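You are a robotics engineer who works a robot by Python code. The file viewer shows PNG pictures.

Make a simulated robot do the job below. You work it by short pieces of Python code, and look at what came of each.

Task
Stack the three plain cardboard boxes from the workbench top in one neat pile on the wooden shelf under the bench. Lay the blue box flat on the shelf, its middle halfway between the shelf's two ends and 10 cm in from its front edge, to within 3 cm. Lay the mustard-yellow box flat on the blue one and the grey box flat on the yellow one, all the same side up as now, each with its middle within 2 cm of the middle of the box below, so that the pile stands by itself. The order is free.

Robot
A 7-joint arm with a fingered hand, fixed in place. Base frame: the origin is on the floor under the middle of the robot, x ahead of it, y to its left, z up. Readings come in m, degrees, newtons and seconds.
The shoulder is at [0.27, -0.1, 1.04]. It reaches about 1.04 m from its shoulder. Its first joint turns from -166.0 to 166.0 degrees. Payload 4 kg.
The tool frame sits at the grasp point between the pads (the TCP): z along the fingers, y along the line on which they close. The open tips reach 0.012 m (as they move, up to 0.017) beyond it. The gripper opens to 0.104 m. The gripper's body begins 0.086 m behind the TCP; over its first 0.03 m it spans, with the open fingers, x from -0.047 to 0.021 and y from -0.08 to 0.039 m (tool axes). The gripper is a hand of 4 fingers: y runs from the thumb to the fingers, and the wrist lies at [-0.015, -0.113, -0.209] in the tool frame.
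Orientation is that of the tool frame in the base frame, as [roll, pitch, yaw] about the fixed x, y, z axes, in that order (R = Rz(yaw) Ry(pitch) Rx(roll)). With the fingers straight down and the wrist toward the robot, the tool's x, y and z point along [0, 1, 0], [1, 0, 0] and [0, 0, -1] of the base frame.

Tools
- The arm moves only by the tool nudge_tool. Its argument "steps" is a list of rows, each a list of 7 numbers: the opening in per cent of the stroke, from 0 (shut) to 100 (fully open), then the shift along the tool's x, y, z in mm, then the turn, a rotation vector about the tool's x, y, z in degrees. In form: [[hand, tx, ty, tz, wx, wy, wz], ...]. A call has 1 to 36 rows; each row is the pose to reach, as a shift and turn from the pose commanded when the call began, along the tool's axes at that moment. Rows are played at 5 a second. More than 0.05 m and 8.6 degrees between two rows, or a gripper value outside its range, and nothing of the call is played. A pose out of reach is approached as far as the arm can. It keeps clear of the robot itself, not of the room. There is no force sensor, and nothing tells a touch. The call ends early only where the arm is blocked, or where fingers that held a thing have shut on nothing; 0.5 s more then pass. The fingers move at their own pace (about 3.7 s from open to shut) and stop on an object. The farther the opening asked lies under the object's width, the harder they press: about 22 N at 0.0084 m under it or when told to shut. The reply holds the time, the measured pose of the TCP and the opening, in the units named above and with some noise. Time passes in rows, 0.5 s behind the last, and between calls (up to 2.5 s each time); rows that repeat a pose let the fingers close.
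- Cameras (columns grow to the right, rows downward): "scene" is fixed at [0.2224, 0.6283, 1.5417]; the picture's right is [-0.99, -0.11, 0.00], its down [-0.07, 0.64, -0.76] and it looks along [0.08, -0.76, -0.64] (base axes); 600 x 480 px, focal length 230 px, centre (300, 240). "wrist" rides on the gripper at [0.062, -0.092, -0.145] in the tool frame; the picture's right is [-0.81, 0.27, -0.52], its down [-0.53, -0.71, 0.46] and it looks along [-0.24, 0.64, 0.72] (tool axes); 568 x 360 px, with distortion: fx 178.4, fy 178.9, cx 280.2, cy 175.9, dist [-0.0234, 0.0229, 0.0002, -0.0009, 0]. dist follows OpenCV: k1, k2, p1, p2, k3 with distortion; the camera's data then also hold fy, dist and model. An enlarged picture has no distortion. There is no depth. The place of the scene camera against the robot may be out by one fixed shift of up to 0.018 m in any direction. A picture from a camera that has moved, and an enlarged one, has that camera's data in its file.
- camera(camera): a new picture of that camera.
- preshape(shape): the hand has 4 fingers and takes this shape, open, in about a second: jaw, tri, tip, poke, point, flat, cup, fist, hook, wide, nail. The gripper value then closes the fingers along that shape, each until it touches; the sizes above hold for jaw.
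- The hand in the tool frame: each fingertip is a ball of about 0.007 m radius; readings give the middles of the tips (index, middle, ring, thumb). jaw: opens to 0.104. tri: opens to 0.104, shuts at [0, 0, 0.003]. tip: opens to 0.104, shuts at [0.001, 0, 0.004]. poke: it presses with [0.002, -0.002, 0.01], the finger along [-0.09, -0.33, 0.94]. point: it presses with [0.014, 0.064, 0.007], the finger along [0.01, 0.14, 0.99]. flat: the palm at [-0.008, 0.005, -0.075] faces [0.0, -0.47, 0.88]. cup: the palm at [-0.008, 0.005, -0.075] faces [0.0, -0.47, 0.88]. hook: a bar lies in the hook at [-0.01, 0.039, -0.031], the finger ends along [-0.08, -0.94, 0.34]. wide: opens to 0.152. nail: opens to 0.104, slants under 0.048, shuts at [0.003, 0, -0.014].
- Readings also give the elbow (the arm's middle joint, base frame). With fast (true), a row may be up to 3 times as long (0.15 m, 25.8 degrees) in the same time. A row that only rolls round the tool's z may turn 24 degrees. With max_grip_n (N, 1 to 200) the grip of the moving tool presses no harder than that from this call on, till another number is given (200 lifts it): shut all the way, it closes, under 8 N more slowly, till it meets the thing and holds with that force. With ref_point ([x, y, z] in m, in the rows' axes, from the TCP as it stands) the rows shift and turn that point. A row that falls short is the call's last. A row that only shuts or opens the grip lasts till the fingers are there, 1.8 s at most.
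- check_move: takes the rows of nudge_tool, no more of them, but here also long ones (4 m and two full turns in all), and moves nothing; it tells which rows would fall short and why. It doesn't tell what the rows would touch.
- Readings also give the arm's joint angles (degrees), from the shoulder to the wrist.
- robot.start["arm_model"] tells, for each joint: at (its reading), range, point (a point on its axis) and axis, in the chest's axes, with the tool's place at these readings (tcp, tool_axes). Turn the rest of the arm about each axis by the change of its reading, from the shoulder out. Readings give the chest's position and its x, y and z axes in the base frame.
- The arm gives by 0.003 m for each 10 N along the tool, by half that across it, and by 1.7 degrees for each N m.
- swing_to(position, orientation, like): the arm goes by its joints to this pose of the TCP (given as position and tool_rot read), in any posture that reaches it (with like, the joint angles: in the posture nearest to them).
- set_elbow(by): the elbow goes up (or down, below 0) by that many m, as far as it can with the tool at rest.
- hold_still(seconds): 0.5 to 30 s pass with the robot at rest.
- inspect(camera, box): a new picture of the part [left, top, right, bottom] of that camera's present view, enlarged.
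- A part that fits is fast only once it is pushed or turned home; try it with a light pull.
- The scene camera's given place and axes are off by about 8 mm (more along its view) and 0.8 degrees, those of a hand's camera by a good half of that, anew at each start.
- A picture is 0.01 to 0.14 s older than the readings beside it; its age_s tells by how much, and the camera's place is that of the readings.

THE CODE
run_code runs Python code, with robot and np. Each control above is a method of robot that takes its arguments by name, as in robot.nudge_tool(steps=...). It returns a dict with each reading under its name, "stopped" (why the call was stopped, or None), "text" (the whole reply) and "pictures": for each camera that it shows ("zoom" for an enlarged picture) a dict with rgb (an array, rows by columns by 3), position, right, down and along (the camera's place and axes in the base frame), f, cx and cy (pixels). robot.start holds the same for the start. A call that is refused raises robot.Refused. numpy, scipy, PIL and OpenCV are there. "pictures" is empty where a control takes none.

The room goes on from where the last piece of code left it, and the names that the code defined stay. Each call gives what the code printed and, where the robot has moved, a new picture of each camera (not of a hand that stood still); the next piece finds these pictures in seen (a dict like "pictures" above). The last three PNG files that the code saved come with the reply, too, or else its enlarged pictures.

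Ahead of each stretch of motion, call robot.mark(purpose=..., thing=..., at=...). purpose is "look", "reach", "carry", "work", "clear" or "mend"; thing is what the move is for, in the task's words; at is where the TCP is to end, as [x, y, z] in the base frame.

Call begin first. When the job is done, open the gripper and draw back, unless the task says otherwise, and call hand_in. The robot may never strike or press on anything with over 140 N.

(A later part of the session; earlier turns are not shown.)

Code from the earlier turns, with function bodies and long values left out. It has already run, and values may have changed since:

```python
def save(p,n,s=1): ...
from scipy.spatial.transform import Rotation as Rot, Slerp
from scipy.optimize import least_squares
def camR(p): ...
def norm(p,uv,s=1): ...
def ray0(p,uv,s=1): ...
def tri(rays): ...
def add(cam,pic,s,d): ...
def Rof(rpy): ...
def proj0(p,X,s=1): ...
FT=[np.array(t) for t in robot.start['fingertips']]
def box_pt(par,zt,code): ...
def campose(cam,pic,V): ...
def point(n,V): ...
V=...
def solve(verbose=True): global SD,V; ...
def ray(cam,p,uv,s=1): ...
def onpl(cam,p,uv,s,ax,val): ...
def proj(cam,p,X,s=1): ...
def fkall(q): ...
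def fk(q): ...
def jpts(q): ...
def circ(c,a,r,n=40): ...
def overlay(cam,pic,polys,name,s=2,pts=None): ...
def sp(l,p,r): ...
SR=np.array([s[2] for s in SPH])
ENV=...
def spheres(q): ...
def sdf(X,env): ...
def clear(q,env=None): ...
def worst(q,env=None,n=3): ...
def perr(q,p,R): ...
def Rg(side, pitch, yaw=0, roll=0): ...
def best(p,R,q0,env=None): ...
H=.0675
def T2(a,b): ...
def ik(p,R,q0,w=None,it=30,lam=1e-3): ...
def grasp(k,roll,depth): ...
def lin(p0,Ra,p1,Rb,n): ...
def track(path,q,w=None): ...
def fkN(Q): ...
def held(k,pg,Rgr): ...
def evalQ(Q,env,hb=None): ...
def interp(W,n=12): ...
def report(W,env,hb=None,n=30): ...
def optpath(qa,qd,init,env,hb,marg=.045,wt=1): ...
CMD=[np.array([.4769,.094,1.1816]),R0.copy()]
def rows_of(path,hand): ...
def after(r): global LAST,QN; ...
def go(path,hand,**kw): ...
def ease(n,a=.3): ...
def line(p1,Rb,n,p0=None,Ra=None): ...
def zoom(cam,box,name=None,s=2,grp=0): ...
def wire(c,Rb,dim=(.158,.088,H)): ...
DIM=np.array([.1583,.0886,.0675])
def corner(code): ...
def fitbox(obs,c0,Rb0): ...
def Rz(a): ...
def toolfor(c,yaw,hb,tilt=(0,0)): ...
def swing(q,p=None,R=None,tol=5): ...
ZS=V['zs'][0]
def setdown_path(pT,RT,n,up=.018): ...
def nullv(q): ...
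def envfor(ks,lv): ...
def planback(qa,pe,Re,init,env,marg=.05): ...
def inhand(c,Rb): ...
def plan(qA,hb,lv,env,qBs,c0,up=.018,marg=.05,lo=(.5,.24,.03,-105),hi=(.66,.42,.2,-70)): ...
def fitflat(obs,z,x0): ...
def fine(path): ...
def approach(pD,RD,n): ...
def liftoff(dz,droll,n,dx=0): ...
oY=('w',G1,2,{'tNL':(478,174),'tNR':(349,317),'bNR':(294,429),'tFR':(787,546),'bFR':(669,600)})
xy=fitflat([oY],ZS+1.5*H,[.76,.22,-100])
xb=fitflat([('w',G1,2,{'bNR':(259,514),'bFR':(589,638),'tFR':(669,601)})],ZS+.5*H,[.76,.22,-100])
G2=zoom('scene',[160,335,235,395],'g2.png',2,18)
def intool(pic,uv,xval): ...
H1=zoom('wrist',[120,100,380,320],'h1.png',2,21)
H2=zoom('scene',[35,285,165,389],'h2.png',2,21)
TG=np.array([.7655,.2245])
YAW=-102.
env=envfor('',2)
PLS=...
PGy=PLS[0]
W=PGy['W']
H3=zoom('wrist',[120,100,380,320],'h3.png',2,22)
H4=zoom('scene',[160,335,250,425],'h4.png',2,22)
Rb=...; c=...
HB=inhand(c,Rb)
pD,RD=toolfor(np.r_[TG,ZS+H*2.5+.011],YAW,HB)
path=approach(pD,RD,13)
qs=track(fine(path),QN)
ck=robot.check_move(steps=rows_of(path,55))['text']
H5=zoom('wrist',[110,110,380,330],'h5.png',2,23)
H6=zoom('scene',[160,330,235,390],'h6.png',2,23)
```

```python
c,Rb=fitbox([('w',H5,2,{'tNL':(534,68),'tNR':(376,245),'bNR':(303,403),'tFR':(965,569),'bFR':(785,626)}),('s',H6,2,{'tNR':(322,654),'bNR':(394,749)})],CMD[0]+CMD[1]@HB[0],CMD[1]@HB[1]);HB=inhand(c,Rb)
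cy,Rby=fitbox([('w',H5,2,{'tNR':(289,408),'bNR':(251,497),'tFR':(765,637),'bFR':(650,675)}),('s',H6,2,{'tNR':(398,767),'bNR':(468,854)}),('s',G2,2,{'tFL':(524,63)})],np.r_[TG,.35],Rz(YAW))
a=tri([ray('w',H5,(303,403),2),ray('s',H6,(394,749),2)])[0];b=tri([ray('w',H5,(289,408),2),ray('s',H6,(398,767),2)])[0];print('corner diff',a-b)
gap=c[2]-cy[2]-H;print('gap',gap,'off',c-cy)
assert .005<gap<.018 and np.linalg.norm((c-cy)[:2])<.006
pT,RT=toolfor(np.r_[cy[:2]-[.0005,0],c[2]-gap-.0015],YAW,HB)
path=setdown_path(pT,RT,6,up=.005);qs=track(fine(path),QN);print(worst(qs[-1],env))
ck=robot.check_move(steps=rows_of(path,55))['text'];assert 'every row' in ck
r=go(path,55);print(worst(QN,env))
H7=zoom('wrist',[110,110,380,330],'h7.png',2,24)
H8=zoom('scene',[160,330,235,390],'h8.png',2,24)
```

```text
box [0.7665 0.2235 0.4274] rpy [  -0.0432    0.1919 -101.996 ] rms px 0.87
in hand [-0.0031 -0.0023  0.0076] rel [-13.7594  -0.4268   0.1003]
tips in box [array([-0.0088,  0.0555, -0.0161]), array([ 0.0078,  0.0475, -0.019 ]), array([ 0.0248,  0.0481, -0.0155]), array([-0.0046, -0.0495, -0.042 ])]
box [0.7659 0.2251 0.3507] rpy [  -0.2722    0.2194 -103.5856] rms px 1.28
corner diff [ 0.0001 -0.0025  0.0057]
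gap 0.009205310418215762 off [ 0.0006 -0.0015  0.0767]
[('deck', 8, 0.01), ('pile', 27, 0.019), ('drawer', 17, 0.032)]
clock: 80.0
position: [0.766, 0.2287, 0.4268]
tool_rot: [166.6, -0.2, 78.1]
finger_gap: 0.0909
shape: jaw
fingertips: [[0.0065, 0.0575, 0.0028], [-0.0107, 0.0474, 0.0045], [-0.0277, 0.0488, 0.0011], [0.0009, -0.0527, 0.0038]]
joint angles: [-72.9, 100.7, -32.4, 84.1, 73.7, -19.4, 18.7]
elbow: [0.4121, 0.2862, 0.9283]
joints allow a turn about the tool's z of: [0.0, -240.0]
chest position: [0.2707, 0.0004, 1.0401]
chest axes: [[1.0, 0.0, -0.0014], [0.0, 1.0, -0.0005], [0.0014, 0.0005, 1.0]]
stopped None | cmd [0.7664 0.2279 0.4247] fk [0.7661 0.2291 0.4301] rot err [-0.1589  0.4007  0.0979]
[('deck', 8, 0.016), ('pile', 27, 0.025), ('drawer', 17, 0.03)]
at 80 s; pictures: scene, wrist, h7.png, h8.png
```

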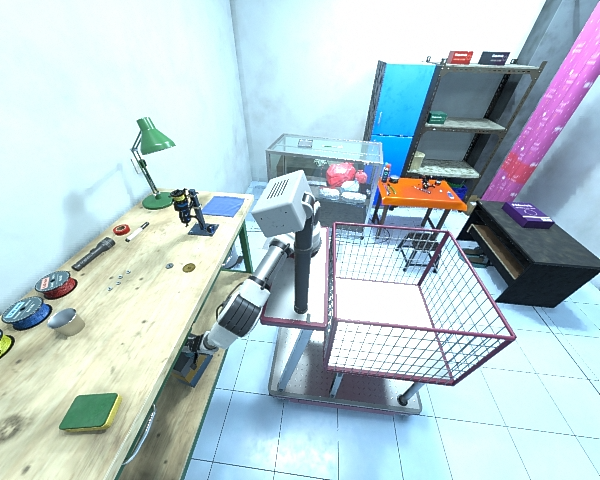

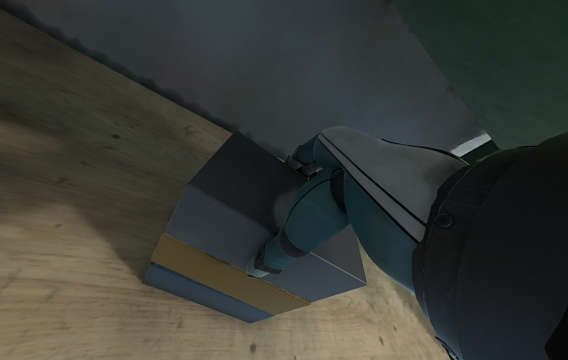

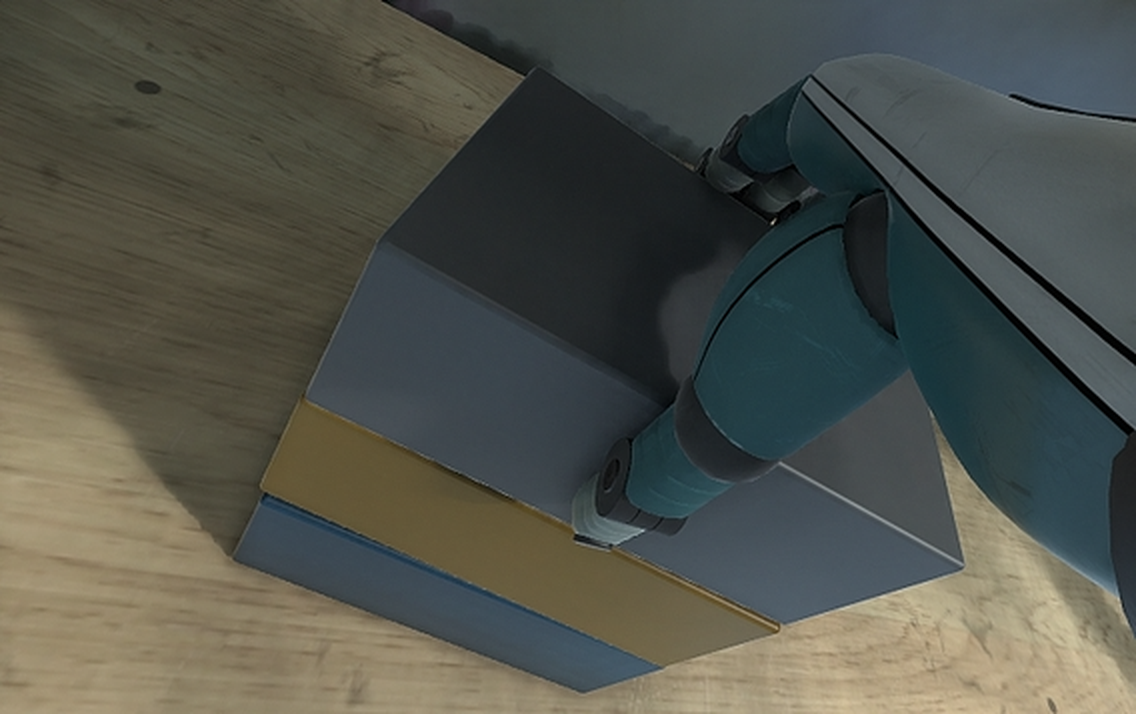

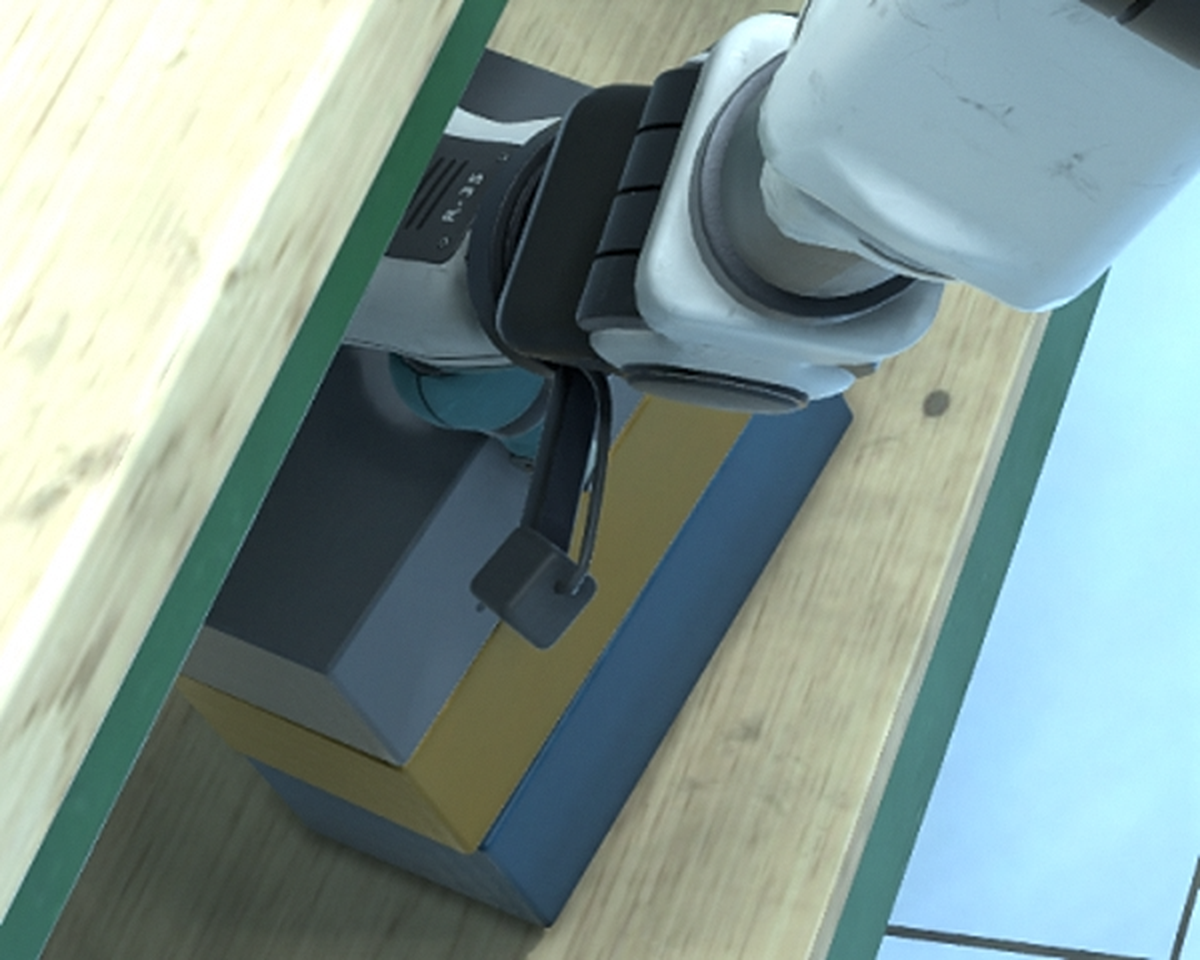

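```python
cg=np.r_[cy[:2],ZS+2.5*H]
def withdraw(dz,droll,dpitch,back,dyaw,n=17,n1=8,s2=6):
    p0,Ra=CMD;th=p0+Ra@[0,-.0587,.002];out=[]
    T1=np.r_[ease(n1),np.ones(n-n1)];T2=np.r_[np.zeros(s2),ease(n-s2)]
    for t,u in zip(T1,T2):
        Q=Rz(dyaw*u)@Rot.from_rotvec(Rz(YAW)@[droll*t*(1-.8*u),dpitch*t,0],degrees=True).as_matrix()
        out.append((th+Q@(p0-th)+[0,0,dz*t]+np.array(back)*u,Q@Ra))
    return out
def tipgap(p,R):
    X=(np.array(FT)@R.T+p-cg)@Rz(YAW);d=np.abs(X)-DIM/2
    return np.linalg.norm(np.maximum(d,0),axis=1)+np.minimum(d.max(1),0)
for a in[(.028,9,0),(.028,9,4),(.034,7,4),(.03,10,7)]:
    path=withdraw(*a,[-.16,.08,.07],28);qs=track(fine(path),QN)
    D=np.array([clear(q,env).min(0) for q in qs]);print(a,{k:round(float(v),3) for k,v in zip(env,D.min(0)) if v<.05},qs[-1].round(0),path[-1][0])
    print((np.array([tipgap(*x) for x in path]).T*1000).round(0))
```

```text
(0.028, 9, 0) {'drawer': 0.033, 'deck': 0.009, 'cartleg': 0.035, 'mast': -0.05, 'pile': 0.019} [-90.  86. -26. 108.  43. -37.  36.] [0.605  0.3351 0.5244]
[[ 13.  13.  12.  14.  19.  26.  31.  36.  41.  48.  56.  63.  76.  95. 112. 123. 127.]
 [ 14.  13.  12.  14.  19.  26.  31.  35.  41.  48.  55.  63.  73.  90. 105. 115. 119.]
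 [ 13.  12.  12.  15.  21.  28.  33.  38.  44.  51.  58.  65.  75.  90. 103. 112. 115.]
 [ 12.  12.  12.  12.  12.  12.  16.  26.  43.  66.  90. 113. 137. 161. 180. 191. 194.]]
(0.028, 9, 4) {'drawer': 0.033, 'deck': 0.008, 'cartleg': 0.034, 'mast': -0.04, 'pile': 0.019} [-88.  86. -25. 109.  38. -41.  42.] [0.6053 0.334  0.5244]
[[ 13.  13.  12.  14.  20.  26.  31.  36.  42.  49.  56.  63.  76.  94. 111. 123. 126.]
 [ 14.  13.  12.  14.  19.  25.  30.  34.  40.  47.  54.  62.  72.  89. 104. 114. 117.]
 [ 13.  12.  12.  14.  20.  27.  31.  36.  41.  49.  56.  63.  73.  87. 101. 110. 113.]
 [ 12.  12.  12.  12.  12.  12.  16.  26.  43.  66.  90. 113. 137. 161. 180. 191. 194.]]
(0.034, 7, 4) {'drawer': 0.033, 'deck': 0.01, 'cartleg': 0.037, 'mast': -0.034, 'pile': 0.019} [-87.  85. -24. 109.  38. -41.  41.] [0.6054 0.334  0.53  ]
[[ 13.  13.  12.  15.  21.  29.  34.  38.  44.  52.  60.  67.  80.  98. 115. 126. 130.]
 [ 14.  13.  13.  15.  20.  27.  32.  37.  43.  50.  58.  66.  76.  93. 108. 117. 121.]
 [ 13.  12.  12.  16.  22.  29.  34.  38.  44.  52.  60.  67.  77.  91. 105. 114. 117.]
 [ 12.  12.  12.  12.  12.  12.  16.  26.  43.  67.  91. 115. 139. 163. 181. 192. 196.]]
(0.03, 10, 7) {'drawer': 0.033, 'deck': 0.005, 'cartleg': 0.033, 'mast': -0.036, 'pile': 0.019} [-88.  86. -25. 110.  35. -44.  46.] [0.6055 0.3331 0.5265]
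[[ 13.  13.  12.  15.  22.  30.  35.  40.  45.  52.  59.  67.  79.  96. 113. 124. 127.]
 [ 14.  13.  12.  15.  20.  28.  33.  37.  43.  50.  57.  64.  74.  90. 105. 115. 118.]
 [ 13.  12.  12.  15.  21.  28.  33.  38.  43.  51.  58.  65.  74.  88. 101. 110. 113.]
 [ 12.  12.  12.  12.  12.  12.  16.  26.  43.  66.  90. 114. 138. 162. 180. 191. 195.]]
at 80 s; pictures: none, as the robot has not moved
```

```python
path=[tuple(CMD)]+liftoff(.035,6,7);qs=track(fine(path),QN)
for q in qs[2::3]: print(q.round(1),worst(q,env))
ck=robot.check_move(steps=rows_of(path,100))['text'];print(ck);assert 'every row' in ck
assert min(clear(q,env)[:,:2].min() for q in qs)>.022 and min(clear(q,env).min() for q in qs)>.008
robot.mark(purpose='clear',thing='grey box',at=[float(v) for v in path[-1][0]])
r=go(path,100);print(QN-qs[-1],worst(QN,env))
I1=zoom('wrist',[100,100,400,360],'i1.png',2,25)
env=envfor('',3)
pe=np.array([.55,.35,.56]);Re=Rg(1,0,-80,10)
W=planback(QN,pe,Re,[[-68,78,0,105,60,-45,0]],env)
X,P,R=fkN(interp(W,20))
for i in range(0,14,2): print(X[i,27].round(3),[X[i,j].round(3) for j in(32,35,38)],'top',round(ZS+3*H,3))
```

```text
[-72.8 101.5 -32.4  83.3  74.4 -19.8  18.6] [('deck', 8, 0.01), ('pile', 27, 0.019), ('drawer', 17, 0.032)]
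[-73.  101.4 -32.4  83.6  74.6 -20.   18.6] [('deck', 8, 0.01), ('pile', 27, 0.021), ('drawer', 17, 0.033)]
[-73.7 101.  -32.6  84.5  75.  -20.6  18.7] [('deck', 8, 0.012), ('pile', 27, 0.026), ('drawer', 17, 0.035)]
[-74.5 100.5 -32.8  85.6  75.6 -21.5  18.6] [('deck', 8, 0.015), ('pile', 27, 0.033), ('mast', 4, 0.036)]
[-75.4 100.1 -33.1  86.7  76.2 -22.4  18.6] [('deck', 8, 0.018), ('mast', 5, 0.032), ('drawer', 19, 0.039)]
[-76.2  99.6 -33.3  87.8  76.9 -23.2  18.5] [('deck', 8, 0.022), ('mast', 5, 0.028), ('drawer', 19, 0.038)]
[-76.8  99.3 -33.5  88.5  77.4 -23.8  18.4] [('mast', 5, 0.024), ('deck', 8, 0.025), ('drawer', 21, 0.038)]
[-77.   99.2 -33.6  88.8  77.6 -24.   18.3] [('mast', 5, 0.023), ('deck', 8, 0.026), ('drawer', 21, 0.037)]
every row is in reach
fingertips at the last pose, as now bent (base frame): [[0.819, 0.223, 0.482], [0.808, 0.208, 0.477], [0.804, 0.191, 0.481], [0.718, 0.238, 0.444]]
clock: 82.8
position: [0.7642, 0.2288, 0.4652]
tool_rot: [160.4, -0.4, 78.2]
finger_gap: 0.1008
shape: jaw
fingertips: [[0.0065, 0.0579, 0.0026], [-0.0109, 0.058, 0.0036], [-0.0288, 0.059, 0.0003], [0.0006, -0.0603, 0.0013]]
joint angles: [-76.6, 98.6, -33.3, 89.2, 76.6, -24.3, 18.6]
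elbow: [0.3878, 0.3006, 0.9433]
joints allow a turn about the tool's z of: [270.0, -170.0]
chest position: [0.2708, 0.0006, 1.04]
chest axes: [[1.0, 0.0, -0.0016], [0.0, 1.0, -0.0007], [0.0016, 0.0007, 1.0]]
stopped None | cmd [0.7645 0.2283 0.4655] fk [0.7651 0.2279 0.4682] rot err [-0.0021  0.1632  0.1513]
[ 0.3598 -0.5658  0.2831  0.4397 -0.9806 -0.2559  0.2578] [('mast', 5, 0.026), ('deck', 8, 0.029), ('drawer', 21, 0.033)]
cost 336.95136920422357
 seg 0 to [-63.  74.   9. 111.  57. -56.  -1.] [0.55 0.35 0.56] tilt 0 dev 0.04 sink 0.001
      [('pile', (1, 27), -0.011), ('deck', (30, 17), 0.016), ('mast', (0, 5), 0.026), ('cartleg', (30, 19), 0.033), ('drawer', (0, 21), 0.033)]
[0.714 0.239 0.449] [array([0.822, 0.224, 0.488]), array([0.818, 0.205, 0.488]), array([0.815, 0.189, 0.488])] top 0.45
[0.693 0.237 0.449] [array([0.803, 0.225, 0.486]), array([0.799, 0.206, 0.486]), array([0.796, 0.189, 0.486])] top 0.45
[0.671 0.239 0.451] [array([0.782, 0.229, 0.485]), array([0.779, 0.21 , 0.485]), array([0.776, 0.194, 0.486])] top 0.45
[0.649 0.245 0.454] [array([0.76 , 0.237, 0.485]), array([0.758, 0.218, 0.486]), array([0.755, 0.201, 0.487])] top 0.45
[0.626 0.252 0.46 ] [array([0.738, 0.249, 0.489]), array([0.736, 0.23 , 0.49 ]), array([0.734, 0.213, 0.491])] top 0.45
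[0.603 0.263 0.469] [array([0.716, 0.263, 0.494]), array([0.715, 0.244, 0.496]), array([0.713, 0.227, 0.497])] top 0.45
[0.58  0.276 0.479] [array([0.694, 0.281, 0.503]), array([0.693, 0.262, 0.504]), array([0.692, 0.245, 0.505])] top 0.45
at 83 s; pictures: scene, wrist, i1.png
```

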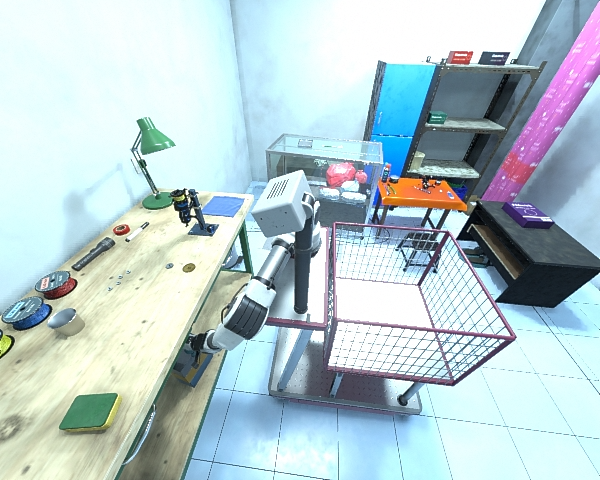

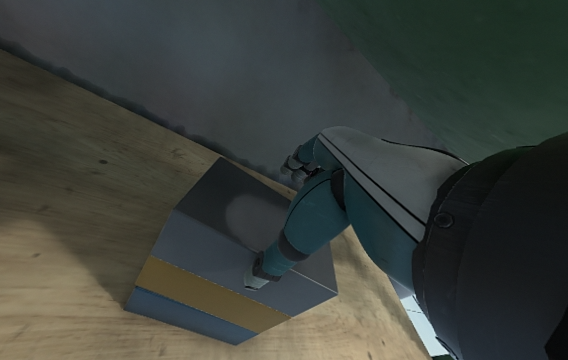

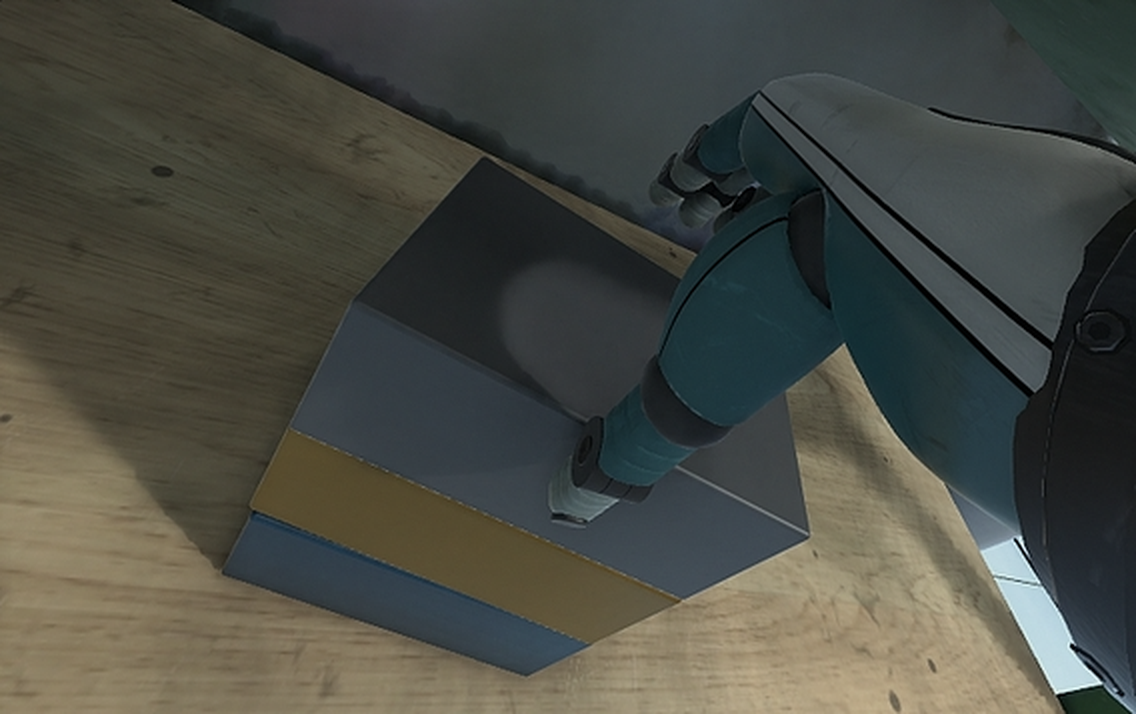

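```python
pe=np.array([.52,.44,.57]);Re=Rg(1,0,-62,5)
W=planback(QN,pe,Re,[[-66,78,8,103,55,-50,-5]],env)
Qs=interp(W,40);X,P,R=fkN(Qs);print(X[:,30:,2].min(),X[1:,27,0].max()-X[0,27,0])
assert X[:,30:,2].min()>ZS+3*H+.028 and X[1:,27,0].max()<X[0,27,0] and evalQ(Qs,ENV)[0].min()>.024
swing(W[1],pe,Re)
I2=zoom('scene',[160,330,235,390],'i2.png',2,26)
I3=zoom('scene',[0,110,300,450],'i3.png',2,26)
xg=fitflat([('w',I1,2,{'tNL':(484,156),'tNR':(352,300),'bNR':(288,429),'tFR':(811,537),'bFR':(681,601)})],ZS+2.5*H,[.76,.22,-100])
xy=fitflat([('w',I1,2,{'tNR':(288,430),'bNR':(249,508),'tFR':(680,603),'bFR':(587,645)})],ZS+1.5*H,[.76,.22,-100])
xb=fitflat([('w',I1,2,{'bNR':(222,573),'bFR':(527,676),'tFR':(587,646)})],ZS+.5*H,[.76,.22,-100])
print('blue vs target',xb[:2]-[.7565,(V['shL'][1]+V['shR'][1])/2],'yellow-blue',xy-xb,'grey-yellow',xg-xy)
```

```text
cost 373.1220070021441
 seg 0 to [-65.  72.  10. 104.  50. -45. -14.] [0.52 0.44 0.57] tilt 0 dev 0.04 sink 0.006
      [('pile', (0, 27), -0.011), ('mcam', (30, 6), 0.02), ('mast', (0, 5), 0.026), ('deck', (0, 8), 0.029), ('drawer', (0, 21), 0.033)]
0.4755776633551323 -0.0061432809703138025
Traceback (most recent call last):
  File "code54", line 4, in <module>
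    assert X[:,30:,2].min()>ZS+3*H+.028 and X[1:,27,0].max()<X[0,27,0] and evalQ(Qs,ENV)[0].min()>.024
           ^^^^^^^^^^^^^^^^^^^^^^^^^^^^^^^^^^^^^^^^^^^^^^^^^^^^^^^^^^^^^^^^^^^^^^^^^^^^^^^^^^^^^^^^^^^
AssertionError
at 83 s; pictures: none, as the robot has not moved
```

```python
def res(q):
    Q=interp([QN,q],24);D,_,P,R=evalQ(Q,ENV);X=fkN(Q)[0]
    return np.r_[(np.maximum(.05-D.min(1),0).ravel()/.01)**1.5,np.maximum(.488-X[:,30:,2].min(1),0)/.002,max(P[-1,0]-.5,0)/.005,(q-QN)/25]
qe=least_squares(res,[-60,72,15,110,60,-50,-10.],x_scale=10).x;report([QN,qe],ENV)
Qs=interp([QN,qe],40);X,P,R=fkN(Qs);print(X[:,30:,2].min(),X[1:,27,0].max()-X[0,27,0])
assert X[:,30:,2].min()>ZS+3*H+.028 and X[1:,27,0].max()<X[0,27,0] and evalQ(Qs,ENV)[0].min()>.024
robot.mark(purpose='clear',thing='grey box',at=[float(v) for v in P[-1]])
swing(qe)
I2=zoom('scene',[160,330,235,390],'i2.png',2,26)
I3=zoom('scene',[0,110,300,450],'i3.png',2,26)
xg=fitflat([('w',I1,2,{'tNL':(484,156),'tNR':(352,300),'bNR':(288,429),'tFR':(811,537),'bFR':(681,601)})],ZS+2.5*H,[.76,.22,-100])
xy=fitflat([('w',I1,2,{'tNR':(288,430),'bNR':(249,508),'tFR':(680,603),'bFR':(587,645)})],ZS+1.5*H,[.76,.22,-100])
xb=fitflat([('w',I1,2,{'bNR':(222,573),'bFR':(527,676),'tFR':(587,646)})],ZS+.5*H,[.76,.22,-100])
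print('blue vs target',xb[:2]-[.7565,(V['shL'][1]+V['shR'][1])/2],'yellow-blue',xy-xb,'grey-yellow',xg-xy)
```

```text
seg 0 to [-47.  76.  19. 112. 123. -77.   1.] [0.5   0.093 0.617] tilt 0 dev 0.06 sink 0.000
      [('mast', (0, 5), 0.026), ('deck', (0, 8), 0.029), ('drawer', (0, 21), 0.033), ('top', (17, 12), 0.047), ('cartleg', (30, 19), 0.047)]
0.4871506084340421 -0.002703724511926797
clock: 84.9
position: [0.501, 0.0947, 0.618]
tool_rot: [152.0, 15.4, 22.3]
finger_gap: 0.1007
shape: jaw
fingertips: [[0.0065, 0.0579, 0.0026], [-0.0109, 0.058, 0.0036], [-0.0288, 0.059, 0.0003], [-0.0006, -0.0589, 0.0022]]
joint angles: [-47.4, 75.7, 19.4, 112.6, 122.7, -77.1, 0.8]
elbow: [0.5444, 0.2173, 1.1092]
chest position: [0.2709, 0.0004, 1.04]
chest axes: [[1.0, 0.0, -0.0017], [0.0, 1.0, -0.0005], [0.0017, 0.0005, 1.0]]
stopped None | cmd [0.5005 0.0934 0.6174] fk [0.5    0.0946 0.6197] rot err [ 0.0469 -0.1892  0.3001]
joint err [-0.2239 -0.3124  0.0691  0.2842 -0.0354 -0.0442  0.2449]
flat [   0.7653    0.2238 -103.1382] rms 3.58
flat [   0.7639    0.2243 -102.9786] rms 1.01
flat [   0.7632    0.2235 -102.1185] rms 1.05
blue vs target [0.0067 0.0049] yellow-blue [ 0.0007  0.0008 -0.8602] grey-yellow [ 0.0014 -0.0005 -0.1596]
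at 85 s; pictures: scene, wrist, i2.png, i3.png
```

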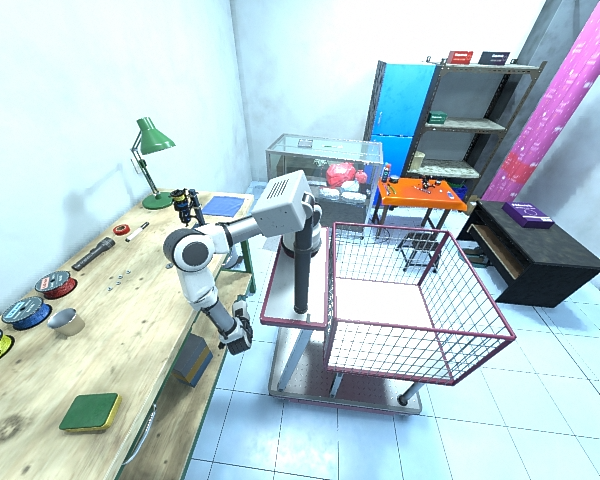

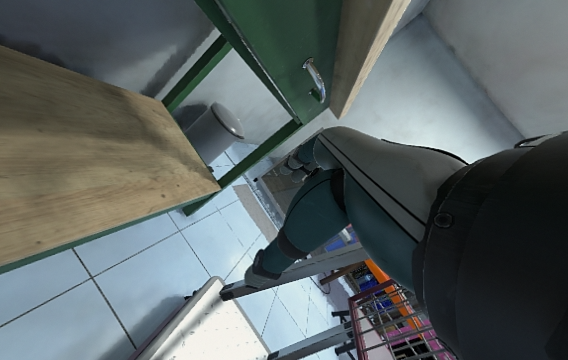

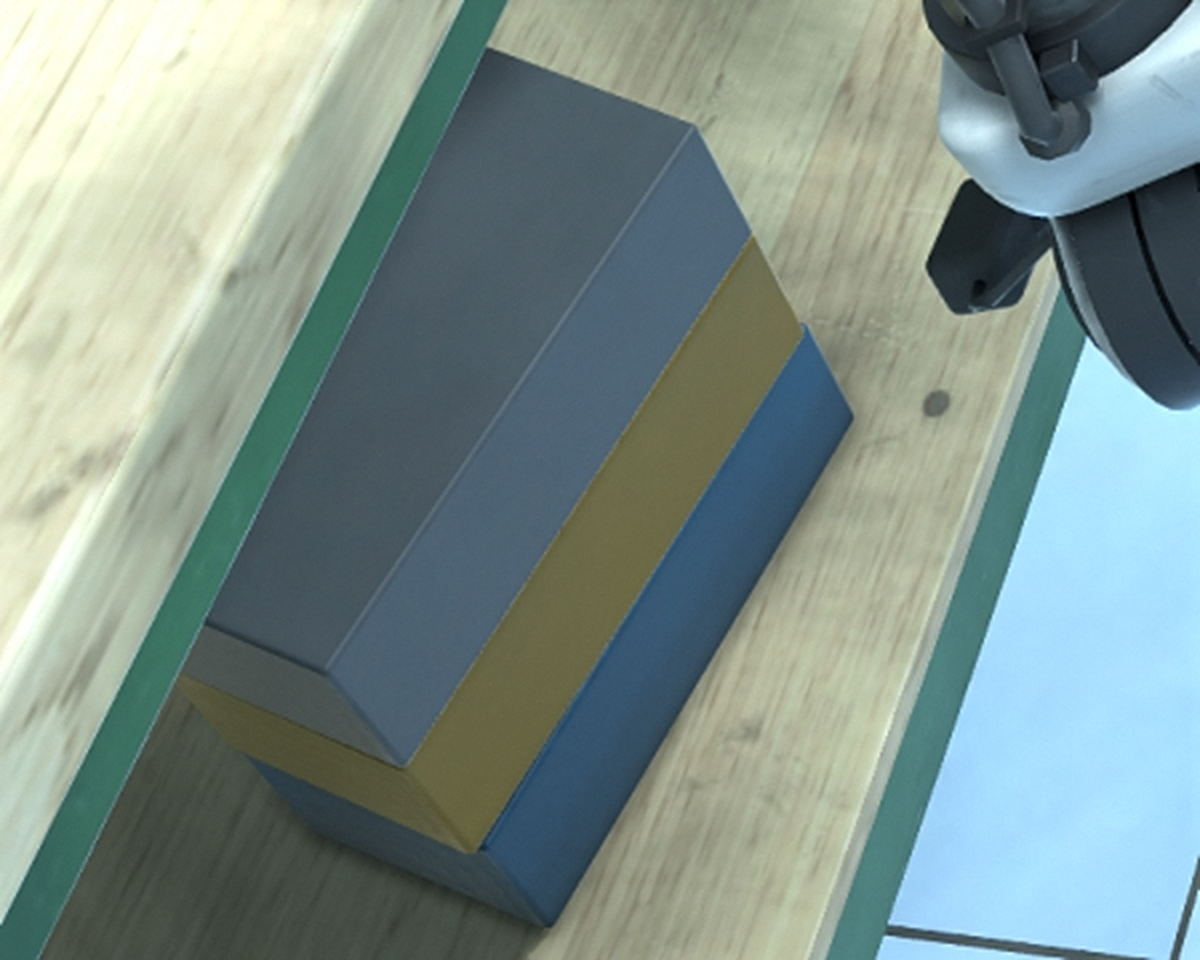

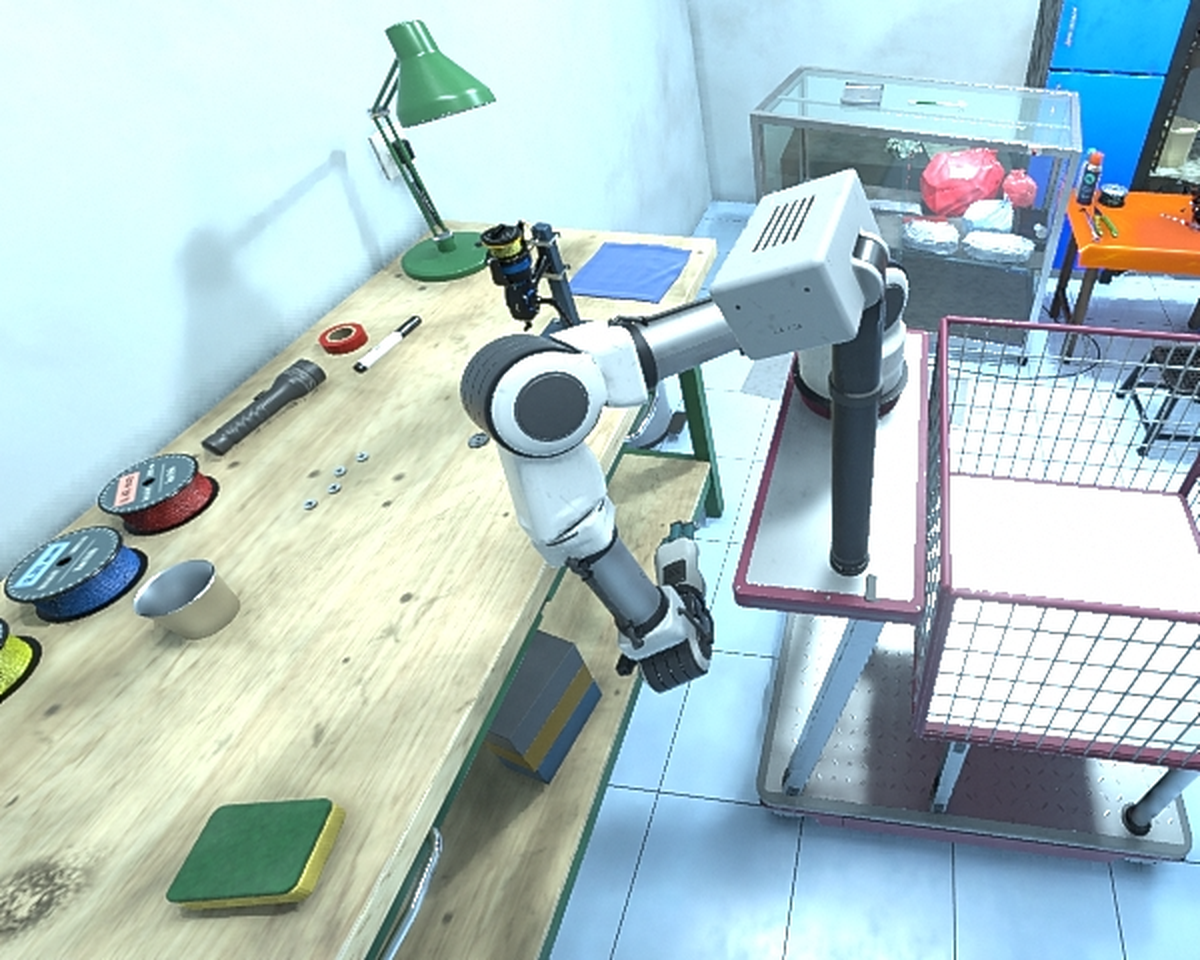

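Request:
hand_in()

```text
Handed in.
```

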